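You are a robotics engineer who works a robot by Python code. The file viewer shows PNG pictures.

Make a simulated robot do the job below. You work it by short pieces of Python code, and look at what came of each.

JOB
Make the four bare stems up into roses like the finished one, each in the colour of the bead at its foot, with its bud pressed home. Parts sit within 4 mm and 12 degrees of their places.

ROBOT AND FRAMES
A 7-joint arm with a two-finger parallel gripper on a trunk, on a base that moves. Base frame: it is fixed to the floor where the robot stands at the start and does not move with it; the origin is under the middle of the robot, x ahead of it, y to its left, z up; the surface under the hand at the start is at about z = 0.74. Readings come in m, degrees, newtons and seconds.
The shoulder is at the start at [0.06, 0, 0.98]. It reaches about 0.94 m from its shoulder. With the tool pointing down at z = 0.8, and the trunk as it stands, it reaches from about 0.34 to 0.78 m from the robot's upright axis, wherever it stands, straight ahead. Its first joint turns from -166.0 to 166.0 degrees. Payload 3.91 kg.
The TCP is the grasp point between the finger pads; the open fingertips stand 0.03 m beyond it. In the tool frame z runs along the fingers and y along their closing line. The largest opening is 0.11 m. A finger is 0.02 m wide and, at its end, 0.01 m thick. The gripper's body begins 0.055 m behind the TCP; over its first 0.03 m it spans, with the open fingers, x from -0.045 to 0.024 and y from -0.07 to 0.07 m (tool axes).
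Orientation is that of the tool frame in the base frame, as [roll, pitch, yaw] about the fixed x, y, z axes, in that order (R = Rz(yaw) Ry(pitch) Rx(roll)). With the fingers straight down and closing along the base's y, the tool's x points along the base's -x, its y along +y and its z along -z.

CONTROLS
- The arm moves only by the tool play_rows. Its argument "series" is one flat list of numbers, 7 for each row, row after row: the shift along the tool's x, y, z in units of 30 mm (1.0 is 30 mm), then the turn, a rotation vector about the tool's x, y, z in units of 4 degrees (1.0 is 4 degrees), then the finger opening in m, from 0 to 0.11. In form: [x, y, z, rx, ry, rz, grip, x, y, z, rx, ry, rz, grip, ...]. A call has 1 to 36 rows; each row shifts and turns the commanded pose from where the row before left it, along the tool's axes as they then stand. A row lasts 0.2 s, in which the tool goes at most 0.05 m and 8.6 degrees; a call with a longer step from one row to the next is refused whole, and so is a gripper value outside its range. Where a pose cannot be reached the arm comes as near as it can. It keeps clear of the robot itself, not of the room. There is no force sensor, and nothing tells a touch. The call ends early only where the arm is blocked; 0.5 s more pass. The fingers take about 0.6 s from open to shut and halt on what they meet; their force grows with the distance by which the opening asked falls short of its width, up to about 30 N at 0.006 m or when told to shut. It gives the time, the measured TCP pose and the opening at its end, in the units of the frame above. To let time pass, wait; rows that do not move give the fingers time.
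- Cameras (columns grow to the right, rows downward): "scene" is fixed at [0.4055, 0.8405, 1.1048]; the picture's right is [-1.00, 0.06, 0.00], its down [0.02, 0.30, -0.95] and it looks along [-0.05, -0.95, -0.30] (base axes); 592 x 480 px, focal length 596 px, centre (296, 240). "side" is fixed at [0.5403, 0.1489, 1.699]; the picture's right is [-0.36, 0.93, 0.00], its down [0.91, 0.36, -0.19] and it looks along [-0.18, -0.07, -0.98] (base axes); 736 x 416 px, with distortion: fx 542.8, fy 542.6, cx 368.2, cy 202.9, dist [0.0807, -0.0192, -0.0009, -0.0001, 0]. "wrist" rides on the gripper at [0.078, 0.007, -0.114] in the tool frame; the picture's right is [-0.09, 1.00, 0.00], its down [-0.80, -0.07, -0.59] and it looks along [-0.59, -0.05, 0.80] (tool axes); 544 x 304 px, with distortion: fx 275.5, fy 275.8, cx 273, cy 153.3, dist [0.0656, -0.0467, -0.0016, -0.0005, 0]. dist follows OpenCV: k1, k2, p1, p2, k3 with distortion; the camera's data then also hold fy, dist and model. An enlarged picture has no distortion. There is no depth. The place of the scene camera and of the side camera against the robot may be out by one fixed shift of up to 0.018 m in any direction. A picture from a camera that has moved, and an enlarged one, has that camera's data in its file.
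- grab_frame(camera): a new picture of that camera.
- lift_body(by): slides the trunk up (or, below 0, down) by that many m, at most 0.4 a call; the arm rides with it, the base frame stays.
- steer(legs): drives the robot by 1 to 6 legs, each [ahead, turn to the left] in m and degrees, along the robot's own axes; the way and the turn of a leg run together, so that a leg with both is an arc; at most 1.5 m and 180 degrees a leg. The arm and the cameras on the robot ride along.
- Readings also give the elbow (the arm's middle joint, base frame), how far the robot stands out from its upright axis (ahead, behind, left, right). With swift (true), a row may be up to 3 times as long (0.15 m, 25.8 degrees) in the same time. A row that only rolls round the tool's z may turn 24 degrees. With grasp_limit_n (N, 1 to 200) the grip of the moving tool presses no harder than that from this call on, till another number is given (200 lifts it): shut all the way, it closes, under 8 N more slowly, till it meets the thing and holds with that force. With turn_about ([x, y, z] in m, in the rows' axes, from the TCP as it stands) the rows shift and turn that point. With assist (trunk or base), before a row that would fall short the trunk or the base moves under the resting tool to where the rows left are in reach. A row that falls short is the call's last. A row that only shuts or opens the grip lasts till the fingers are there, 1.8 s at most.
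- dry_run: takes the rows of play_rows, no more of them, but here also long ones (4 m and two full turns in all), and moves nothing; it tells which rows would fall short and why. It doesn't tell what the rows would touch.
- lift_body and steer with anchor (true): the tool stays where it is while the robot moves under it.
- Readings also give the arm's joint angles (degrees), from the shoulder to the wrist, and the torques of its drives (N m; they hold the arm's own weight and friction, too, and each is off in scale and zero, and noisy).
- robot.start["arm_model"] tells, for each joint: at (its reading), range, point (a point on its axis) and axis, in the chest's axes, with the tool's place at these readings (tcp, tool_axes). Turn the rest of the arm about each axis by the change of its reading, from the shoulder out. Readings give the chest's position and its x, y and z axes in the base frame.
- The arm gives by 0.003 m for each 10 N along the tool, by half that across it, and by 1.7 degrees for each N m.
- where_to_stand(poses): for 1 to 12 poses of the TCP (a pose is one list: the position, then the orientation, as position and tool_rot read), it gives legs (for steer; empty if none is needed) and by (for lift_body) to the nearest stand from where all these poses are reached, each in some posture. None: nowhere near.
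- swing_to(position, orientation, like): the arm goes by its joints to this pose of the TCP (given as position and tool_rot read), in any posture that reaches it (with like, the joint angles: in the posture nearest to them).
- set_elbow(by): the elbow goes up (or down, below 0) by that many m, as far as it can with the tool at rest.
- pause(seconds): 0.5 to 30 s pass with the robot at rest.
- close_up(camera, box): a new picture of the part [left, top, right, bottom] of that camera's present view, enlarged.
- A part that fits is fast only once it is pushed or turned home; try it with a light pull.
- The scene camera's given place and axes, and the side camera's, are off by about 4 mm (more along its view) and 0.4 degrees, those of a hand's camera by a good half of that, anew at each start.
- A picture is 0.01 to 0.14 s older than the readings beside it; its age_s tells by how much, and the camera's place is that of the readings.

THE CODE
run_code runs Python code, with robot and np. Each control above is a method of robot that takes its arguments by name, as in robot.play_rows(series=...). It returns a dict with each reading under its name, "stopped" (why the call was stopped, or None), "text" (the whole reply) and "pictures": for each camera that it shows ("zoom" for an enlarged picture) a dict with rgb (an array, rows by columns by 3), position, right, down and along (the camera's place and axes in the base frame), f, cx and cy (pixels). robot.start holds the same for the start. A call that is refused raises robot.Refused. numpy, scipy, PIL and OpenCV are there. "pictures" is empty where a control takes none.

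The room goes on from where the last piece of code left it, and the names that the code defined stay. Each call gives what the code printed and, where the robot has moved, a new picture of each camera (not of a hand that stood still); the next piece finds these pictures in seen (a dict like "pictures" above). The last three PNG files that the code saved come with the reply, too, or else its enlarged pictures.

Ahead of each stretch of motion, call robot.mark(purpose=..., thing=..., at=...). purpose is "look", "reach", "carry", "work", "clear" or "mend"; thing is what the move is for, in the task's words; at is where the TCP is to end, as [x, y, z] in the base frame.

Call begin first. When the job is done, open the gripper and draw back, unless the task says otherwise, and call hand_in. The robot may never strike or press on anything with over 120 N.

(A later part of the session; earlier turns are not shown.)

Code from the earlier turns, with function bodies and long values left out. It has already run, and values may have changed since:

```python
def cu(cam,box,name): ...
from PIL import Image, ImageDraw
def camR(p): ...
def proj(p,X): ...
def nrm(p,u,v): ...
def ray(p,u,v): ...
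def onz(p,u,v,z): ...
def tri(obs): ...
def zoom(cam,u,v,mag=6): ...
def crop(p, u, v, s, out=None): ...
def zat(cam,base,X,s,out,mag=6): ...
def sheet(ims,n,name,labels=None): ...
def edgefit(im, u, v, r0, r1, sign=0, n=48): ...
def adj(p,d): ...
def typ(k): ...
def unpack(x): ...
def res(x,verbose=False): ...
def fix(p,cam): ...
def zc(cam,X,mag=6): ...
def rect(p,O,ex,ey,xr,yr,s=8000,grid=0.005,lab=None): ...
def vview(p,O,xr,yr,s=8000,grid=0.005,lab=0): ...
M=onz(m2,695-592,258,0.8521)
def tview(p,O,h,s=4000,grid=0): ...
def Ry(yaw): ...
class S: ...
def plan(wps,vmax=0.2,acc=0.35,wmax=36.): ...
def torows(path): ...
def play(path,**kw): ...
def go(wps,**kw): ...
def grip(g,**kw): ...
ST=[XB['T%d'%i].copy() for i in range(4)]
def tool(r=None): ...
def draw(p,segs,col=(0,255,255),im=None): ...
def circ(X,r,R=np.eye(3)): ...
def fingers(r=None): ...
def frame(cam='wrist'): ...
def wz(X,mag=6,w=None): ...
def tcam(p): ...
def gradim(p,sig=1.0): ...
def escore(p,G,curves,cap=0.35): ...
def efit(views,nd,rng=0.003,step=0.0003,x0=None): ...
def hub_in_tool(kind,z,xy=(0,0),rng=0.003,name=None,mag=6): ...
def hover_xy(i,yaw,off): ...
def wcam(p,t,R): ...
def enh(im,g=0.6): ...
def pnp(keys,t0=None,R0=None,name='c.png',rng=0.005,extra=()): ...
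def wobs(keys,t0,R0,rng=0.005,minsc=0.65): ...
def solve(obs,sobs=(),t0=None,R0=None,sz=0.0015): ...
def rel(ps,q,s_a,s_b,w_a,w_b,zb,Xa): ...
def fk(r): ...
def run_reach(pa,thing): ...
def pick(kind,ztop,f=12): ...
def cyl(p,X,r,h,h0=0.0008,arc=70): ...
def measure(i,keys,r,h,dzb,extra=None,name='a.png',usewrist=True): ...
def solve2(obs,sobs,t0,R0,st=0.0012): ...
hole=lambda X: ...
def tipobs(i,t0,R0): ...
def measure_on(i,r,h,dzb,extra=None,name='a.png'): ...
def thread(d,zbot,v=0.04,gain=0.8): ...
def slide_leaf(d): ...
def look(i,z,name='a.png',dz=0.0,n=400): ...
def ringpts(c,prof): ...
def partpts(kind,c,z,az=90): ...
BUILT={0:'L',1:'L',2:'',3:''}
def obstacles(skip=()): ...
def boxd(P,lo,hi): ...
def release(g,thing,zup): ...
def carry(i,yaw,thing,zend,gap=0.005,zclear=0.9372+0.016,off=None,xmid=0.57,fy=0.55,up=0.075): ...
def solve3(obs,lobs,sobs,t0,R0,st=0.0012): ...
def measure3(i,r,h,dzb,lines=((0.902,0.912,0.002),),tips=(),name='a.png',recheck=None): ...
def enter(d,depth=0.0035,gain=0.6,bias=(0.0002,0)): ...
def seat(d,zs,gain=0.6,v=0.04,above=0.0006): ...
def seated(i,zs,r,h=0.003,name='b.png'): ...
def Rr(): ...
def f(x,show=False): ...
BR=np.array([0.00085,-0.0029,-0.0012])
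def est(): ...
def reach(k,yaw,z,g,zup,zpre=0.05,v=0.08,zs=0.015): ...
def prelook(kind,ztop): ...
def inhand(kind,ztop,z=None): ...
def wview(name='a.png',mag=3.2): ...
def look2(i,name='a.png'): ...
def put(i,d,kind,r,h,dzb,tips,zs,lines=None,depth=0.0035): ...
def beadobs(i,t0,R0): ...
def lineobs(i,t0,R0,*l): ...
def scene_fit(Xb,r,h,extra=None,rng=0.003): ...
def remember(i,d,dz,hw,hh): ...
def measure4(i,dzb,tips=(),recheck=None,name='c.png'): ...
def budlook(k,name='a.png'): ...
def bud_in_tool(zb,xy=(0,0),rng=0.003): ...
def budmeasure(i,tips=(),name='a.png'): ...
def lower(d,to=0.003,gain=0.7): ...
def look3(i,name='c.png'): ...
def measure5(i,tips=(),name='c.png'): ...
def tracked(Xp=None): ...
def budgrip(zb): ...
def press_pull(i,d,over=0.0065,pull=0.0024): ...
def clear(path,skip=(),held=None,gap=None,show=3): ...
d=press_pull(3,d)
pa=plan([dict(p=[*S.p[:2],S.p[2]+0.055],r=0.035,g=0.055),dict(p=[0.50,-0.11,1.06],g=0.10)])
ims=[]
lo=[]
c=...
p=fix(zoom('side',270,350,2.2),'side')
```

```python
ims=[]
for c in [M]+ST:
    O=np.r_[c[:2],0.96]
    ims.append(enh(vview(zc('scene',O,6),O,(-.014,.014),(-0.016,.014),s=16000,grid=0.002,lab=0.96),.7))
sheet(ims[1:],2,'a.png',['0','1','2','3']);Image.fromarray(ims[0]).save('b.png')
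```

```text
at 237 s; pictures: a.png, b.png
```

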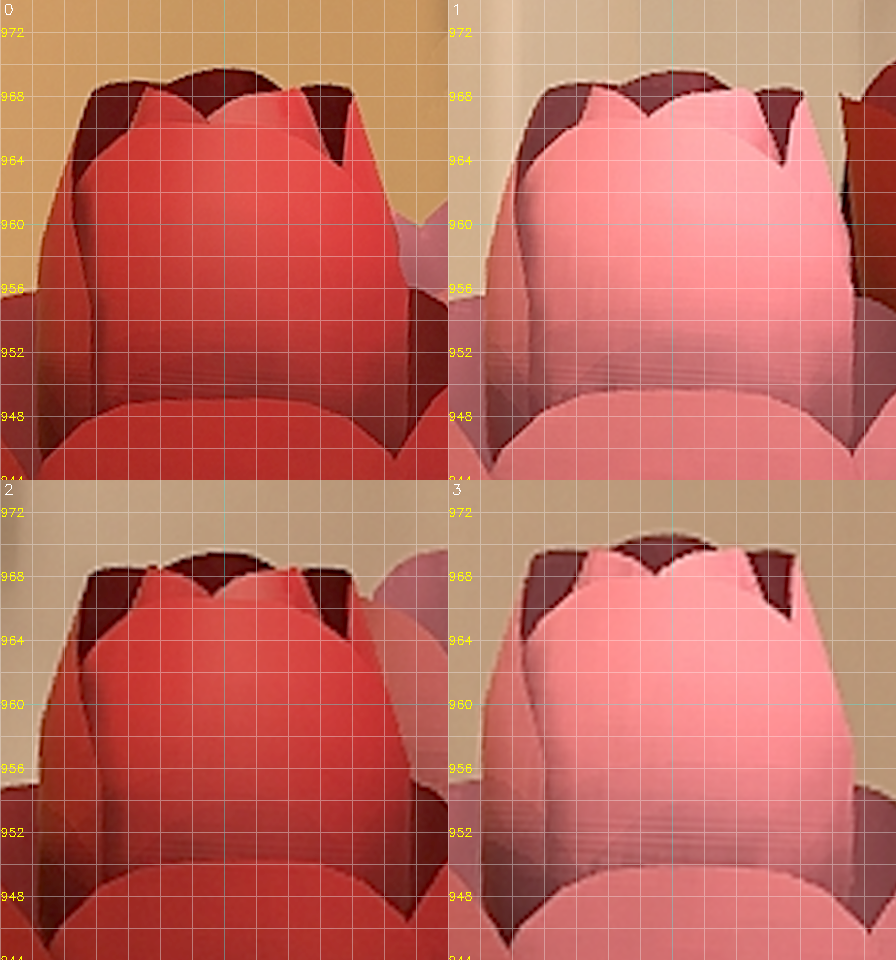

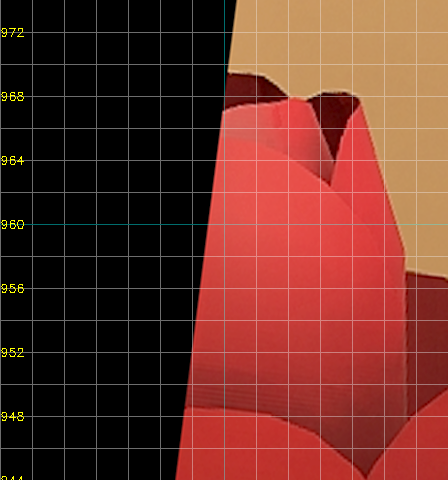

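```python
xy=np.array([0.6488,-0.1482]);z=0.9277+0.0612+0.0008
robot.mark(purpose='mend',thing='bud',at=[float(xy[0]),float(xy[1]),float(z)])
pa=plan([dict(p=[*xy,1.05],g=0.038,r=0.03),dict(p=[*xy,z+0.018],r=0.005,g=0.036),dict(p=[*xy,z],v=0.04)]);c=clear(pa);assert c>0.002
play(pa)
R0=Rr();t0=est()+BR;o,s1,im=beadobs(3,t0,R0)
hb,ht,im=bud_in_tool(t0[2]-0.9277,rng=0.003);print(t0,s1)
look3(3)
```

```text
clear [(('S3', 'finger'), 4.5, 10.0), (('S2', 'finger'), 53.9, 10.0), (('S3', 'body'), 76.5, 10.0)]
t=239.1 rows=10 cmd=[ 0.6488 -0.1482  0.9897] yaw=180.0 read-cmd=[-1.7 -1.8  2. ] rot=[-179.9, 0.2, 180.0] gap=0.0362 chest=[0.0004, 0.0006, 0.98] stopped=None
bud foot [ 0.48 -0.96] 0.75 knob [-1.55 -1.17] 0.64
[ 0.64797751 -0.15309538  0.9905228 ] 0.9953728594469894
at 239 s; pictures: scene, wrist, side, c.png
```

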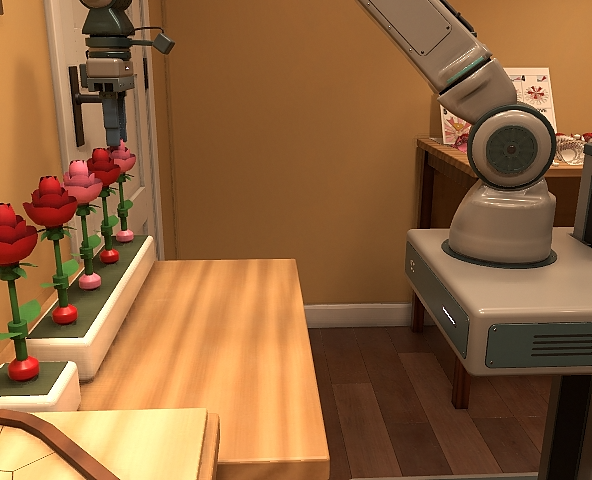

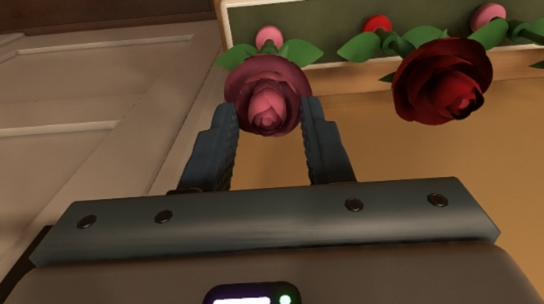

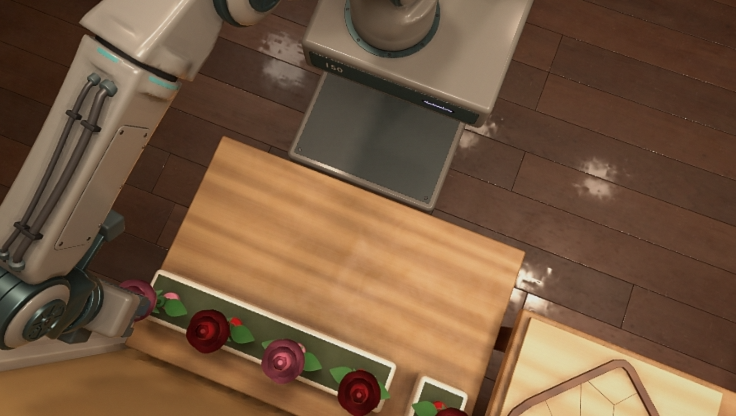

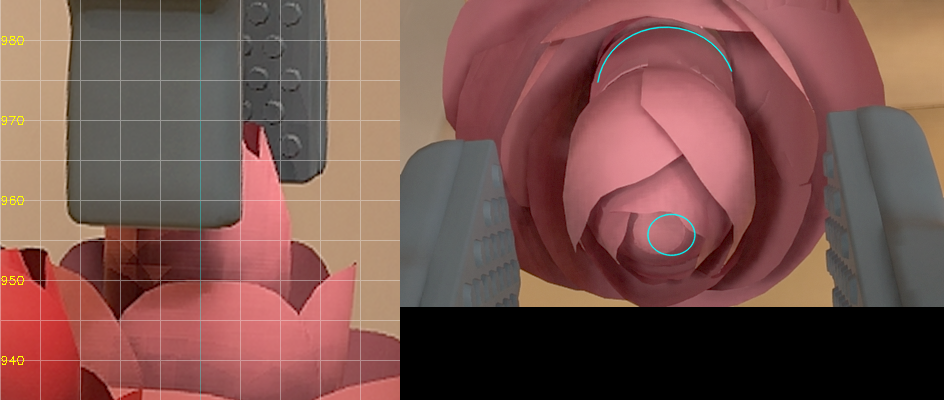

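```python
p=S.p+[0,-0.0006,-0.0013];play([np.r_[p,S.yaw,0.031],np.r_[p,S.yaw,0.028]])
grip(0.0,grasp_limit_n=30);print(S.r['joint torques'])
look3(3,'a.png')
d=np.array([0,0,0.9277-0.9372]);remember(3,d,0.037,0.02,0.006);S.ez=0.9277-S.p[2]
go([dict(p=S.p+[0,0,0.0015],v=0.012)]);d=measure5(3,())
print('rise mm',round((ST[3][2]+d[2]-0.9277)*1000,2))
```

```text
t=239.6 rows=2 cmd=[ 0.6488 -0.1488  0.9884] yaw=180.0 read-cmd=[-2.4 -0.9  1.2] rot=[-179.9, 0.1, 180.0] gap=0.0282 chest=[0.0004, 0.0006, 0.98] stopped=None
t=240.2 rows=1 cmd=[ 0.6488 -0.1488  0.9884] yaw=180.0 read-cmd=[-2.4 -0.8  1.2] rot=[-179.9, 0.1, 180.0] gap=0.0218 chest=[0.0004, 0.0006, 0.9801] stopped=None
[-0.09, -20.26, 0.01, -7.82, -0.1, -0.04, 0.17]
t=240.7 rows=1 cmd=[ 0.6488 -0.1488  0.9899] yaw=180.0 read-cmd=[-0.8 -2.2  1.3] rot=[179.9, 0.1, -180.0] gap=0.0218 chest=[0.0003, 0.0007, 0.98] stopped=None
track 0.97 [-0.24 -0.06 -7.94]
  t-cmd [-1.3 -5.9  0.2] rot [-0.01  0.   -0.  ] sd [0.2 0.4 0.2] res(sigma) [-0. -0.  0.]
OFFSET mm [ 0.01 -1.07 -8.12] 0 1 torques [0.71, -21.05, -0.26, -8.29, -0.35, -0.2, 0.17]
rise mm 1.42
at 241 s; pictures: scene, wrist, side, a.png, c.png
```

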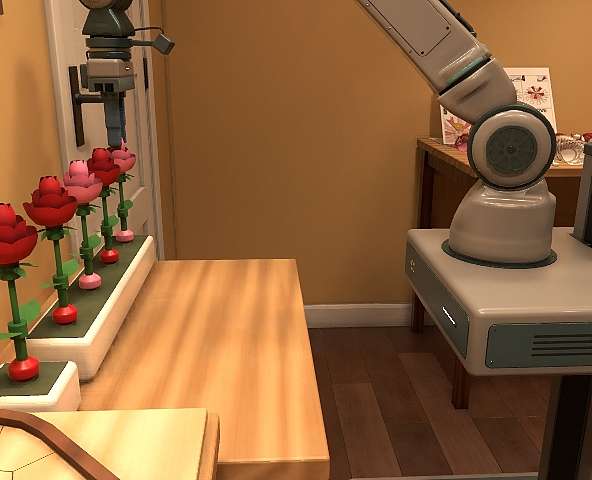

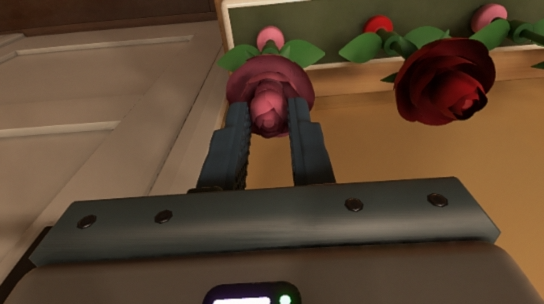

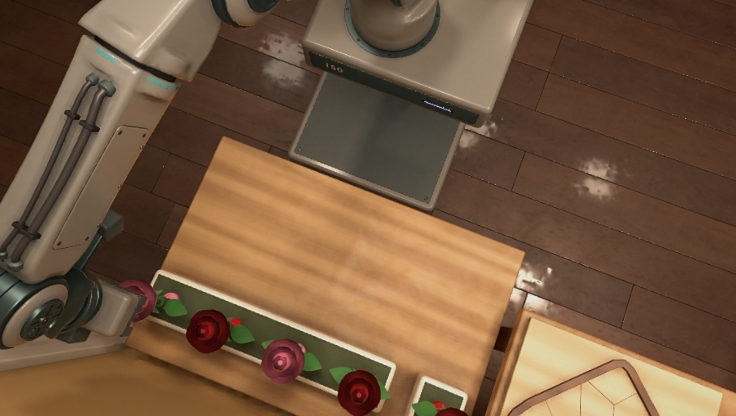

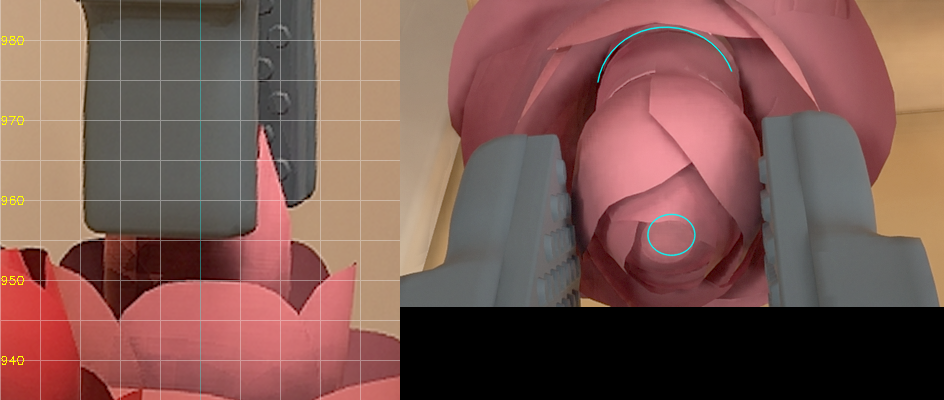

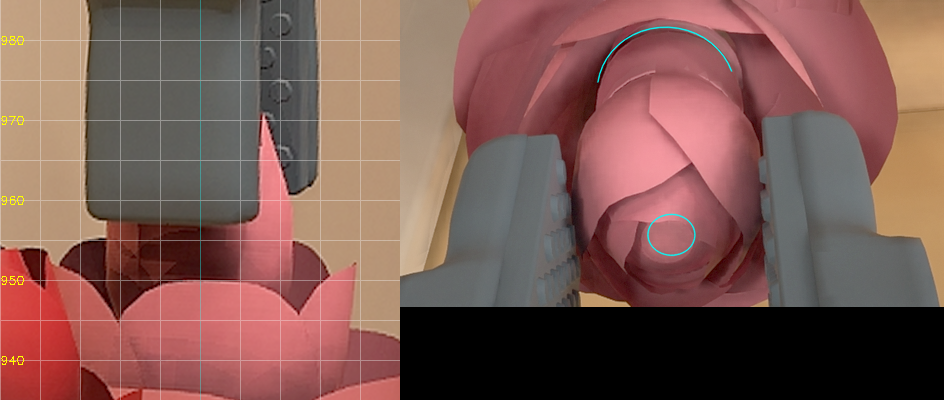

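```python
S.zb=0.0599;S.h[2]=S.zb
go([dict(p=S.p+[0,0.0006,0.002],v=0.02,r=0.001),dict(p=S.p+[0,0.0006,0.0115],v=0.025)])
hb,ht,im=bud_in_tool(S.zb,xy=S.h[:2],rng=0.0015);print(S.h,hb);S.h,S.k=hb,ht
d=measure5(3,())
```

```text
t=241.6 rows=3 cmd=[ 0.6488 -0.1482  1.0014] yaw=180.0 read-cmd=[-1.6 -2.3  1.4] rot=[-179.9, 0.2, 179.9] gap=0.0218 chest=[0.0003, 0.0007, 0.9801] stopped=None
bud foot [-0.32 -0.42] 0.73 knob [-1.16 -0.93] 0.56
[-0.00011493 -0.00087411  0.0599    ] [-0.00031737 -0.00042287  0.0599    ]
track 0.96 [-0.75  0.42  3.85]
  t-cmd [-2.1 -5.7 -0.5] rot [-0.01  0.01 -0.  ] sd [0.2 0.4 0.2] res(sigma) [-0.  -0.1 -0.1]
OFFSET mm [-0.63 -0.07  3.78] 0 1 torques [0.12, -20.04, -0.09, -7.88, -0.12, 0.0, 0.15]
at 242 s; pictures: scene, wrist, side, c.png
```

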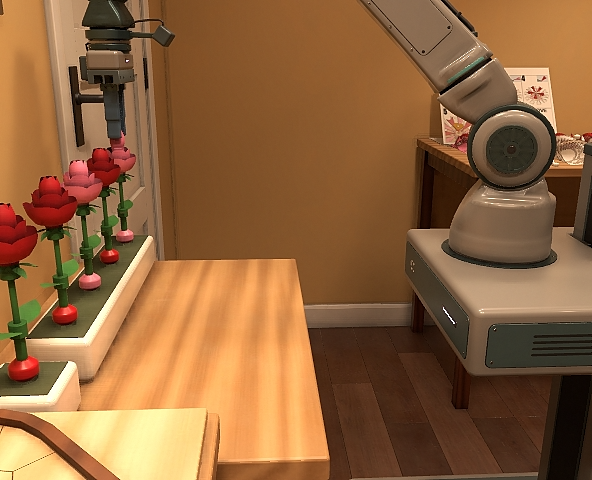

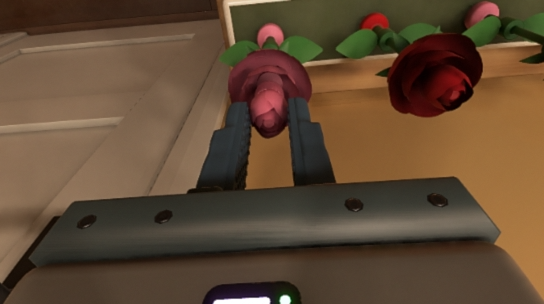

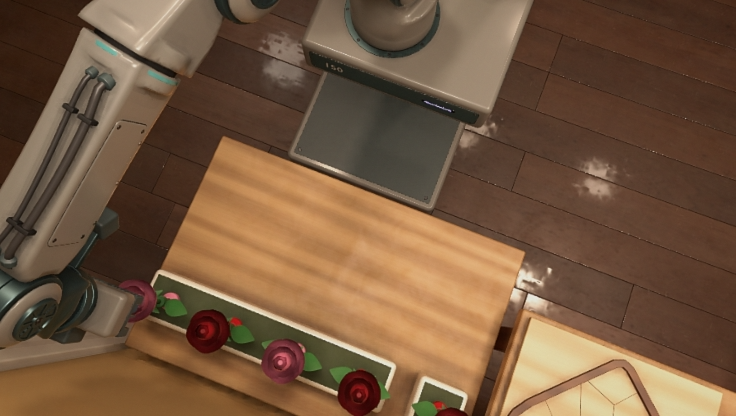

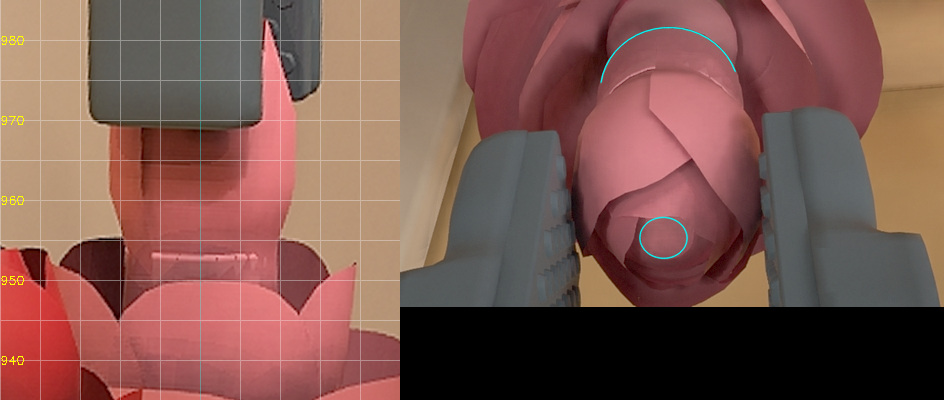

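```python
d[0]=-0.0004
remember(3,d,0.036,0.02,0.009);S.ez=(ST[3][2]+d[2])-S.p[2]
enter(d,depth=0.004,gain=0.6,bias=(0.0,0));d=measure5(3,())
```

```text
t=242.6 rows=3 cmd=[ 0.649  -0.1482  0.9936] yaw=180.0 read-cmd=[-2.6 -2.6  1.4] rot=[-179.9, 0.1, 179.9] gap=0.0218 chest=[0.0004, 0.0006, 0.98] stopped=None
track 0.95 [ 0.07  0.03 -4.2 ]
  t-cmd [-1.7 -5.5 -0.6] rot [-0.01  0.   -0.  ] sd [0.2 0.4 0.2] res(sigma) [-0.  -0.  -0.1]
OFFSET mm [ 0.02  0.22 -4.16] 0 1 torques [-0.22, -20.72, 0.11, -8.17, -0.06, 0.02, 0.23]
at 243 s; pictures: scene, wrist, side, c.png
```

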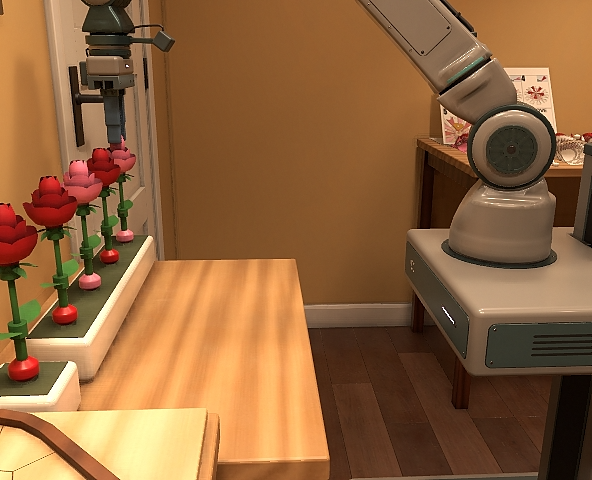

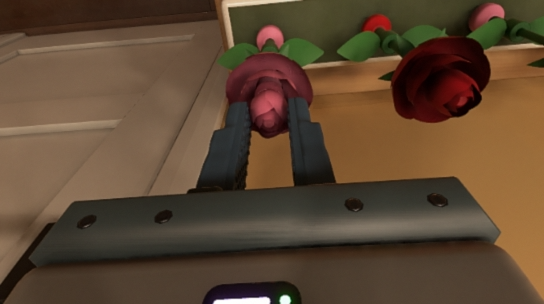

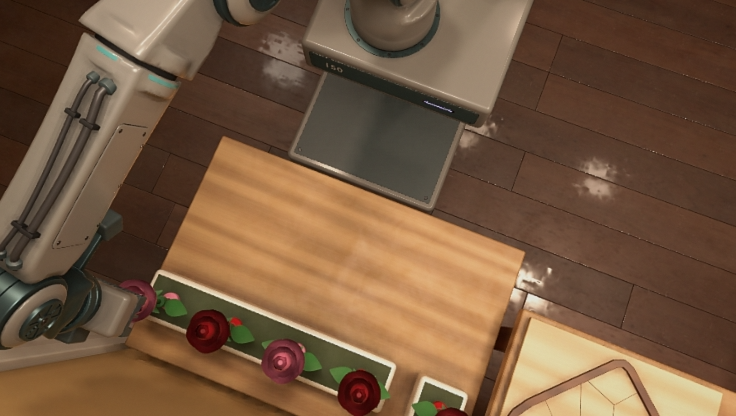

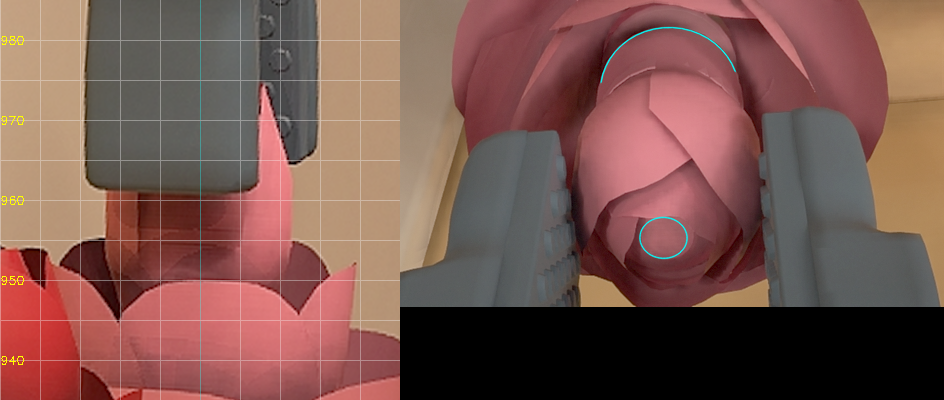

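```python
d=press_pull(3,d,over=0.007,pull=0.0013)
```

```text
t=243.8 rows=5 cmd=[ 0.649  -0.1483  0.98  ] yaw=180.0 read-cmd=[-3.  -2.   7.9] rot=[-179.9, 0.4, 179.7] gap=0.0218 chest=[-0.0008, 0.0002, 0.9802] stopped=None
track 0.95 [ -0.11   0.08 -10.74]
  t-cmd [-2.1 -5.6  6.4] rot [-0.    0.01 -0.  ] sd [0.2 0.4 0.2] res(sigma) [-0.  -0.1 -0. ]
OFFSET mm [ -0.06  -0.08 -10.76] 0 1 torques [-0.94, -11.91, 0.35, -2.54, 0.33, 0.0, 0.18]
pressed: foot 0.9265 lag mm 7.0
t=244.6 rows=3 cmd=[ 0.649  -0.1483  0.9882] yaw=180.0 read-cmd=[-2.8 -2.  -0.3] rot=[180.0, 0.2, 179.8] gap=0.0218 chest=[0.0002, 0.0004, 0.9793] stopped=None
track 0.93 [ -0.04   0.09 -10.71]
  t-cmd [-1.7 -5.7 -1.8] rot [-0.02  0.   -0.  ] sd [0.2 0.4 0.2] res(sigma) [-0. -0. -0.]
OFFSET mm [ 1.000e-02 -1.100e-01 -1.074e+01] 0 1 torques [-1.57, -22.19, 0.85, -8.0, 0.32, 0.07, 0.18]
pulled: rise mm 0.02 lag mm -1.3
at 245 s; pictures: scene, wrist, side, b.png, c.png
```

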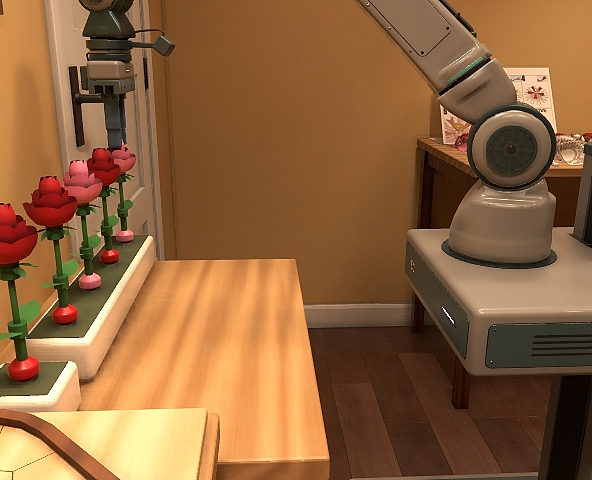

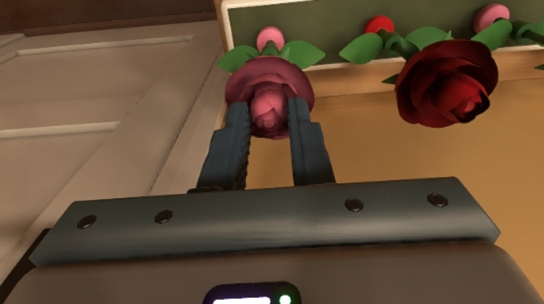

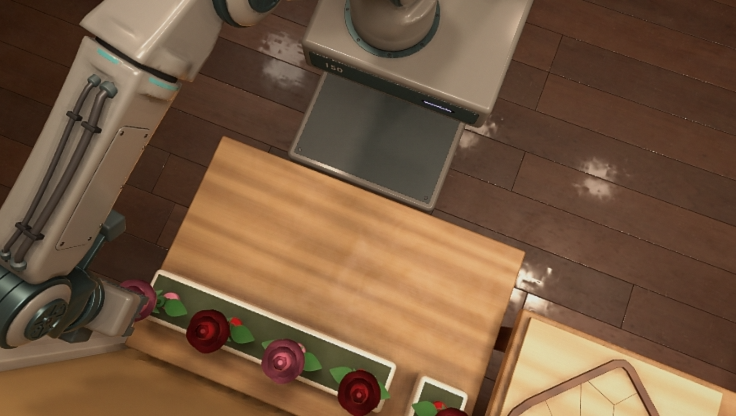

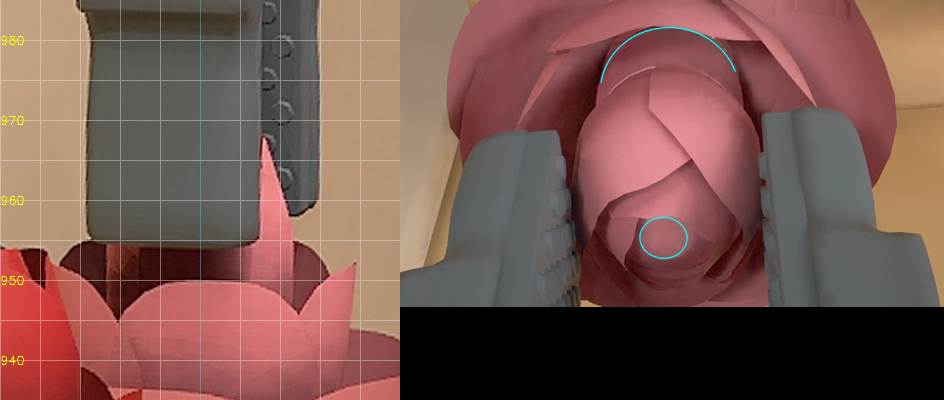

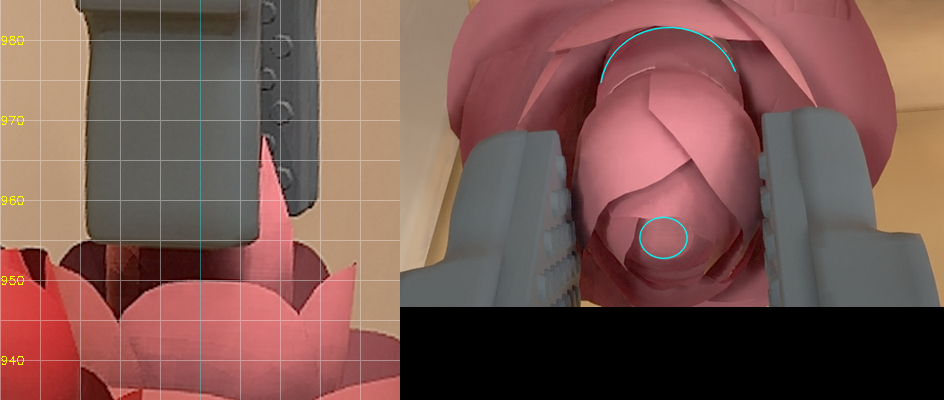

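```python
robot.mark(purpose='clear',thing='bud',at=[0.50,-0.11,1.06])
p=S.p+[0,-0.0002,-0.0014]
play([np.r_[p,S.yaw,0.0],np.r_[p,S.yaw,0.02],np.r_[p,S.yaw,0.038],np.r_[p,S.yaw,0.038]])
look3(3)
```

```text
t=245.5 rows=4 cmd=[ 0.649  -0.1485  0.9868] yaw=180.0 read-cmd=[-2.3 -1.   1.4] rot=[-179.9, 0.2, 179.8] gap=0.0378 chest=[0.0002, 0.0006, 0.9796] stopped=None
at 246 s; pictures: scene, wrist, side, c.png
```

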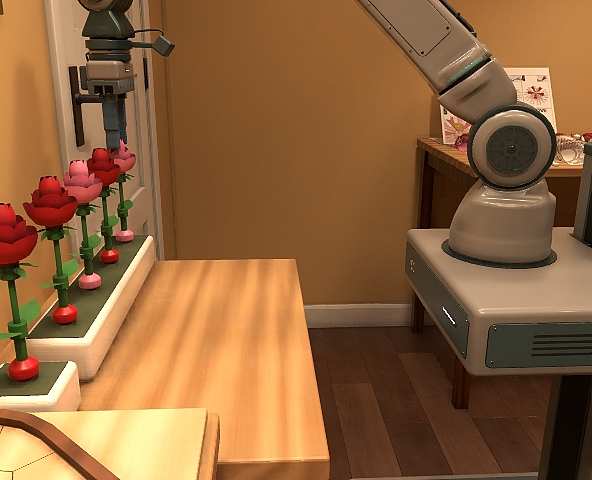

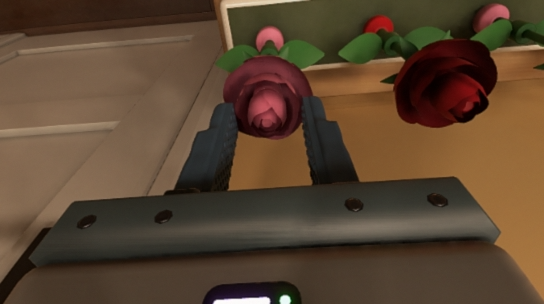

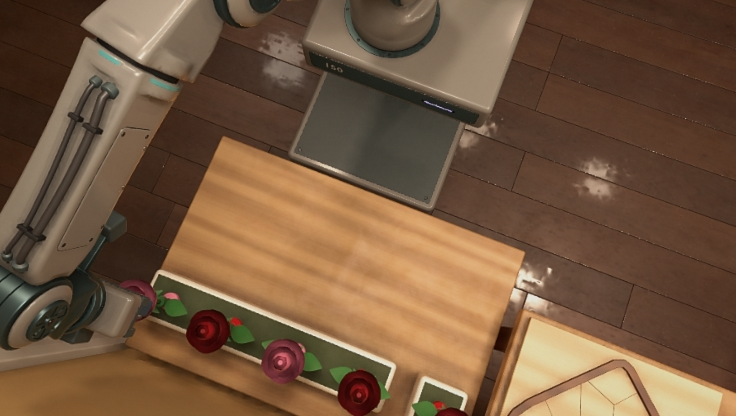

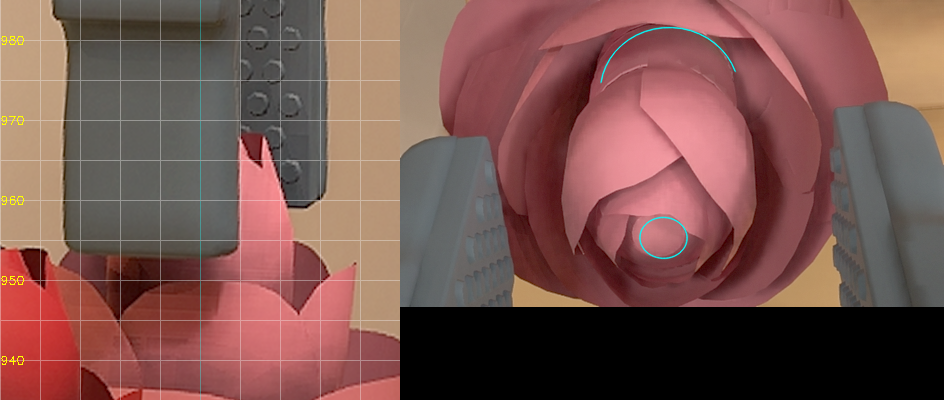

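```python
pa=plan([dict(p=[*S.p[:2],S.p[2]+0.058],r=0.035,g=0.055),dict(p=[0.50,-0.11,1.06],g=0.10)]);c=clear(pa);assert c>0.001
play(pa)
ims=[]
for c in [M]+ST:
    O=np.r_[c[:2],0.96]
    ims.append(enh(vview(zc('scene',O,6),O,(-.014,.014),(-0.016,.014),s=10000,grid=0.002,lab=0.96),.7))
up=[];lo=[]
for c in [M]+ST:
    O=np.r_[c[:2],0.9]
    up.append(enh(vview(zc('scene',O+[0,0,.03],5),O,(-.035,.035),(-0.01,.075),s=4000,lab=0.9),.7)[:,:280])
    lo.append(enh(vview(zc('scene',O-[0,0,.065],6),O,(-.035,.035),(-0.1,-.04),s=4000,lab=0.9),.7)[:,:280])
Image.fromarray(np.vstack([np.hstack([m[:,:280] for m in ims]),np.hstack(up),np.hstack(lo)])).save('a.png')
```

```text
clear [(('S3', 'finger'), 1.6, 0.0), (('S2', 'finger'), 52.3, 0.0), (('S3', 'body'), 73.6, 0.0)]
t=248.0 rows=9 cmd=[ 0.5  -0.11  1.06] yaw=180.0 read-cmd=[-2.3 -0.7  2. ] rot=[-180.0, 0.0, 179.8] gap=0.0998 chest=[0.0002, 0.0006, 0.9796] stopped=None
at 248 s; pictures: scene, wrist, side, a.png
```

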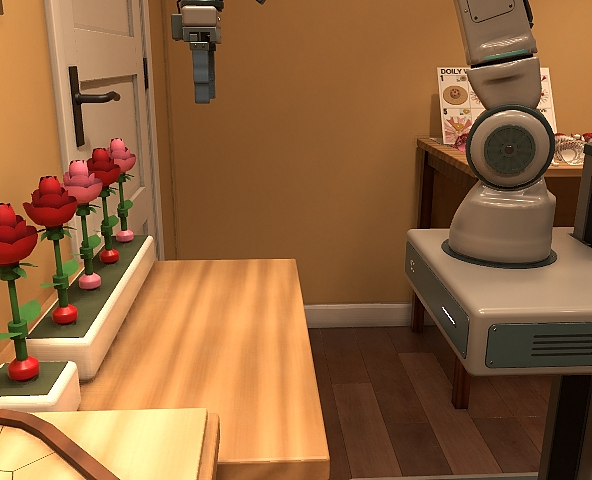

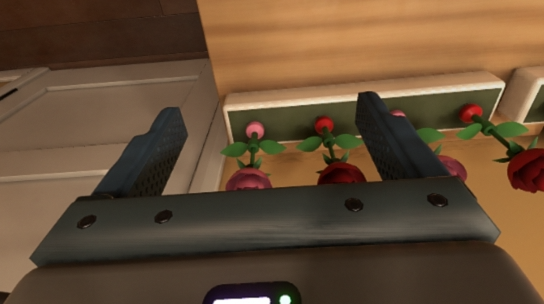

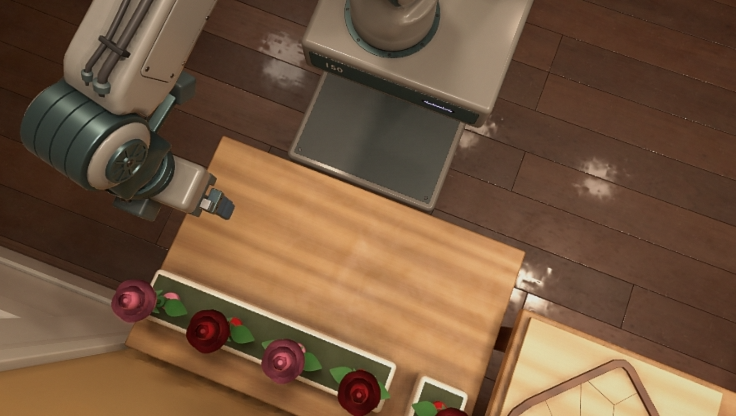

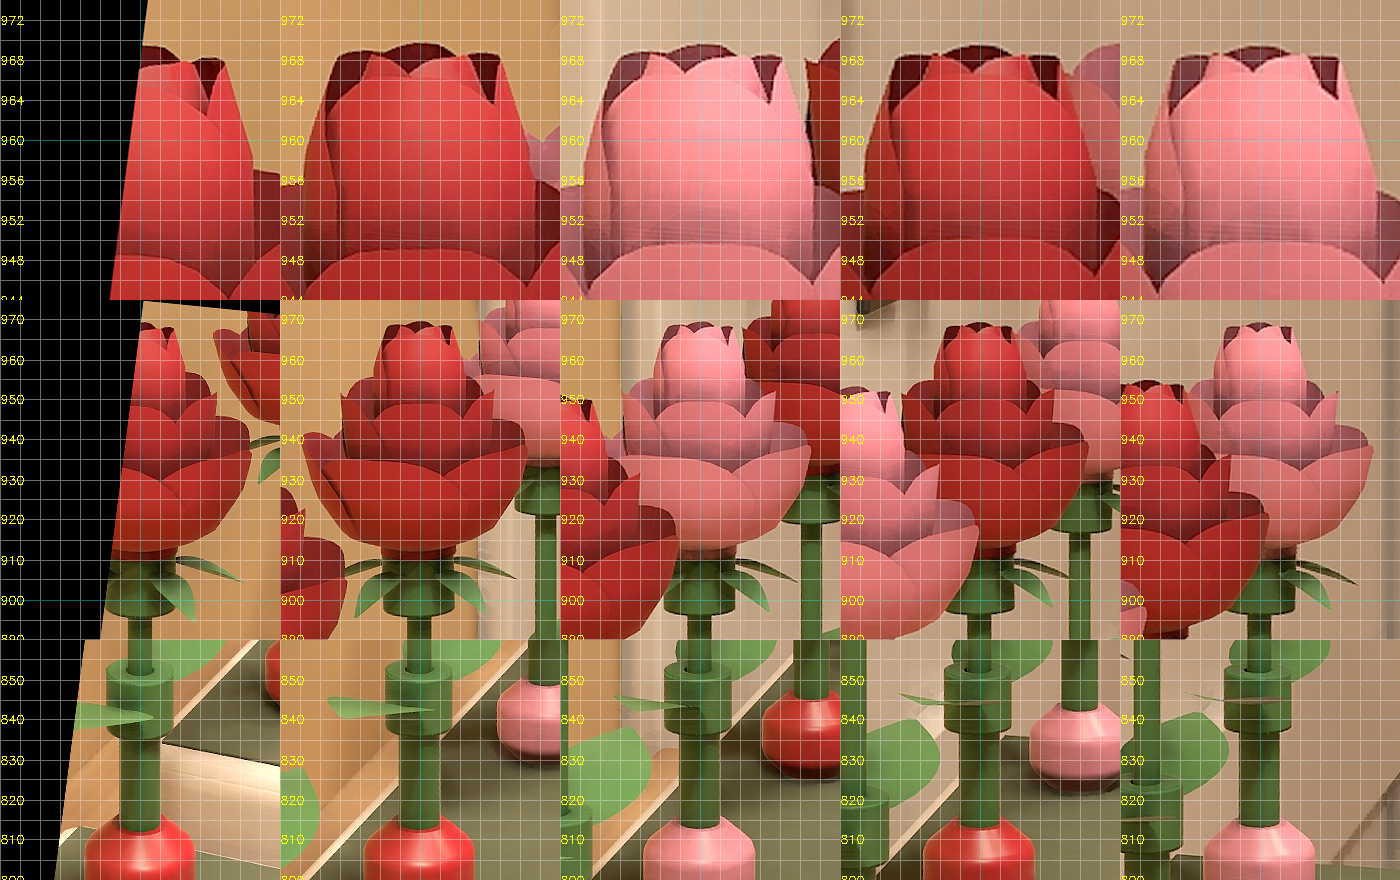

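Request:
hand_in()

```text
Handed in.
```

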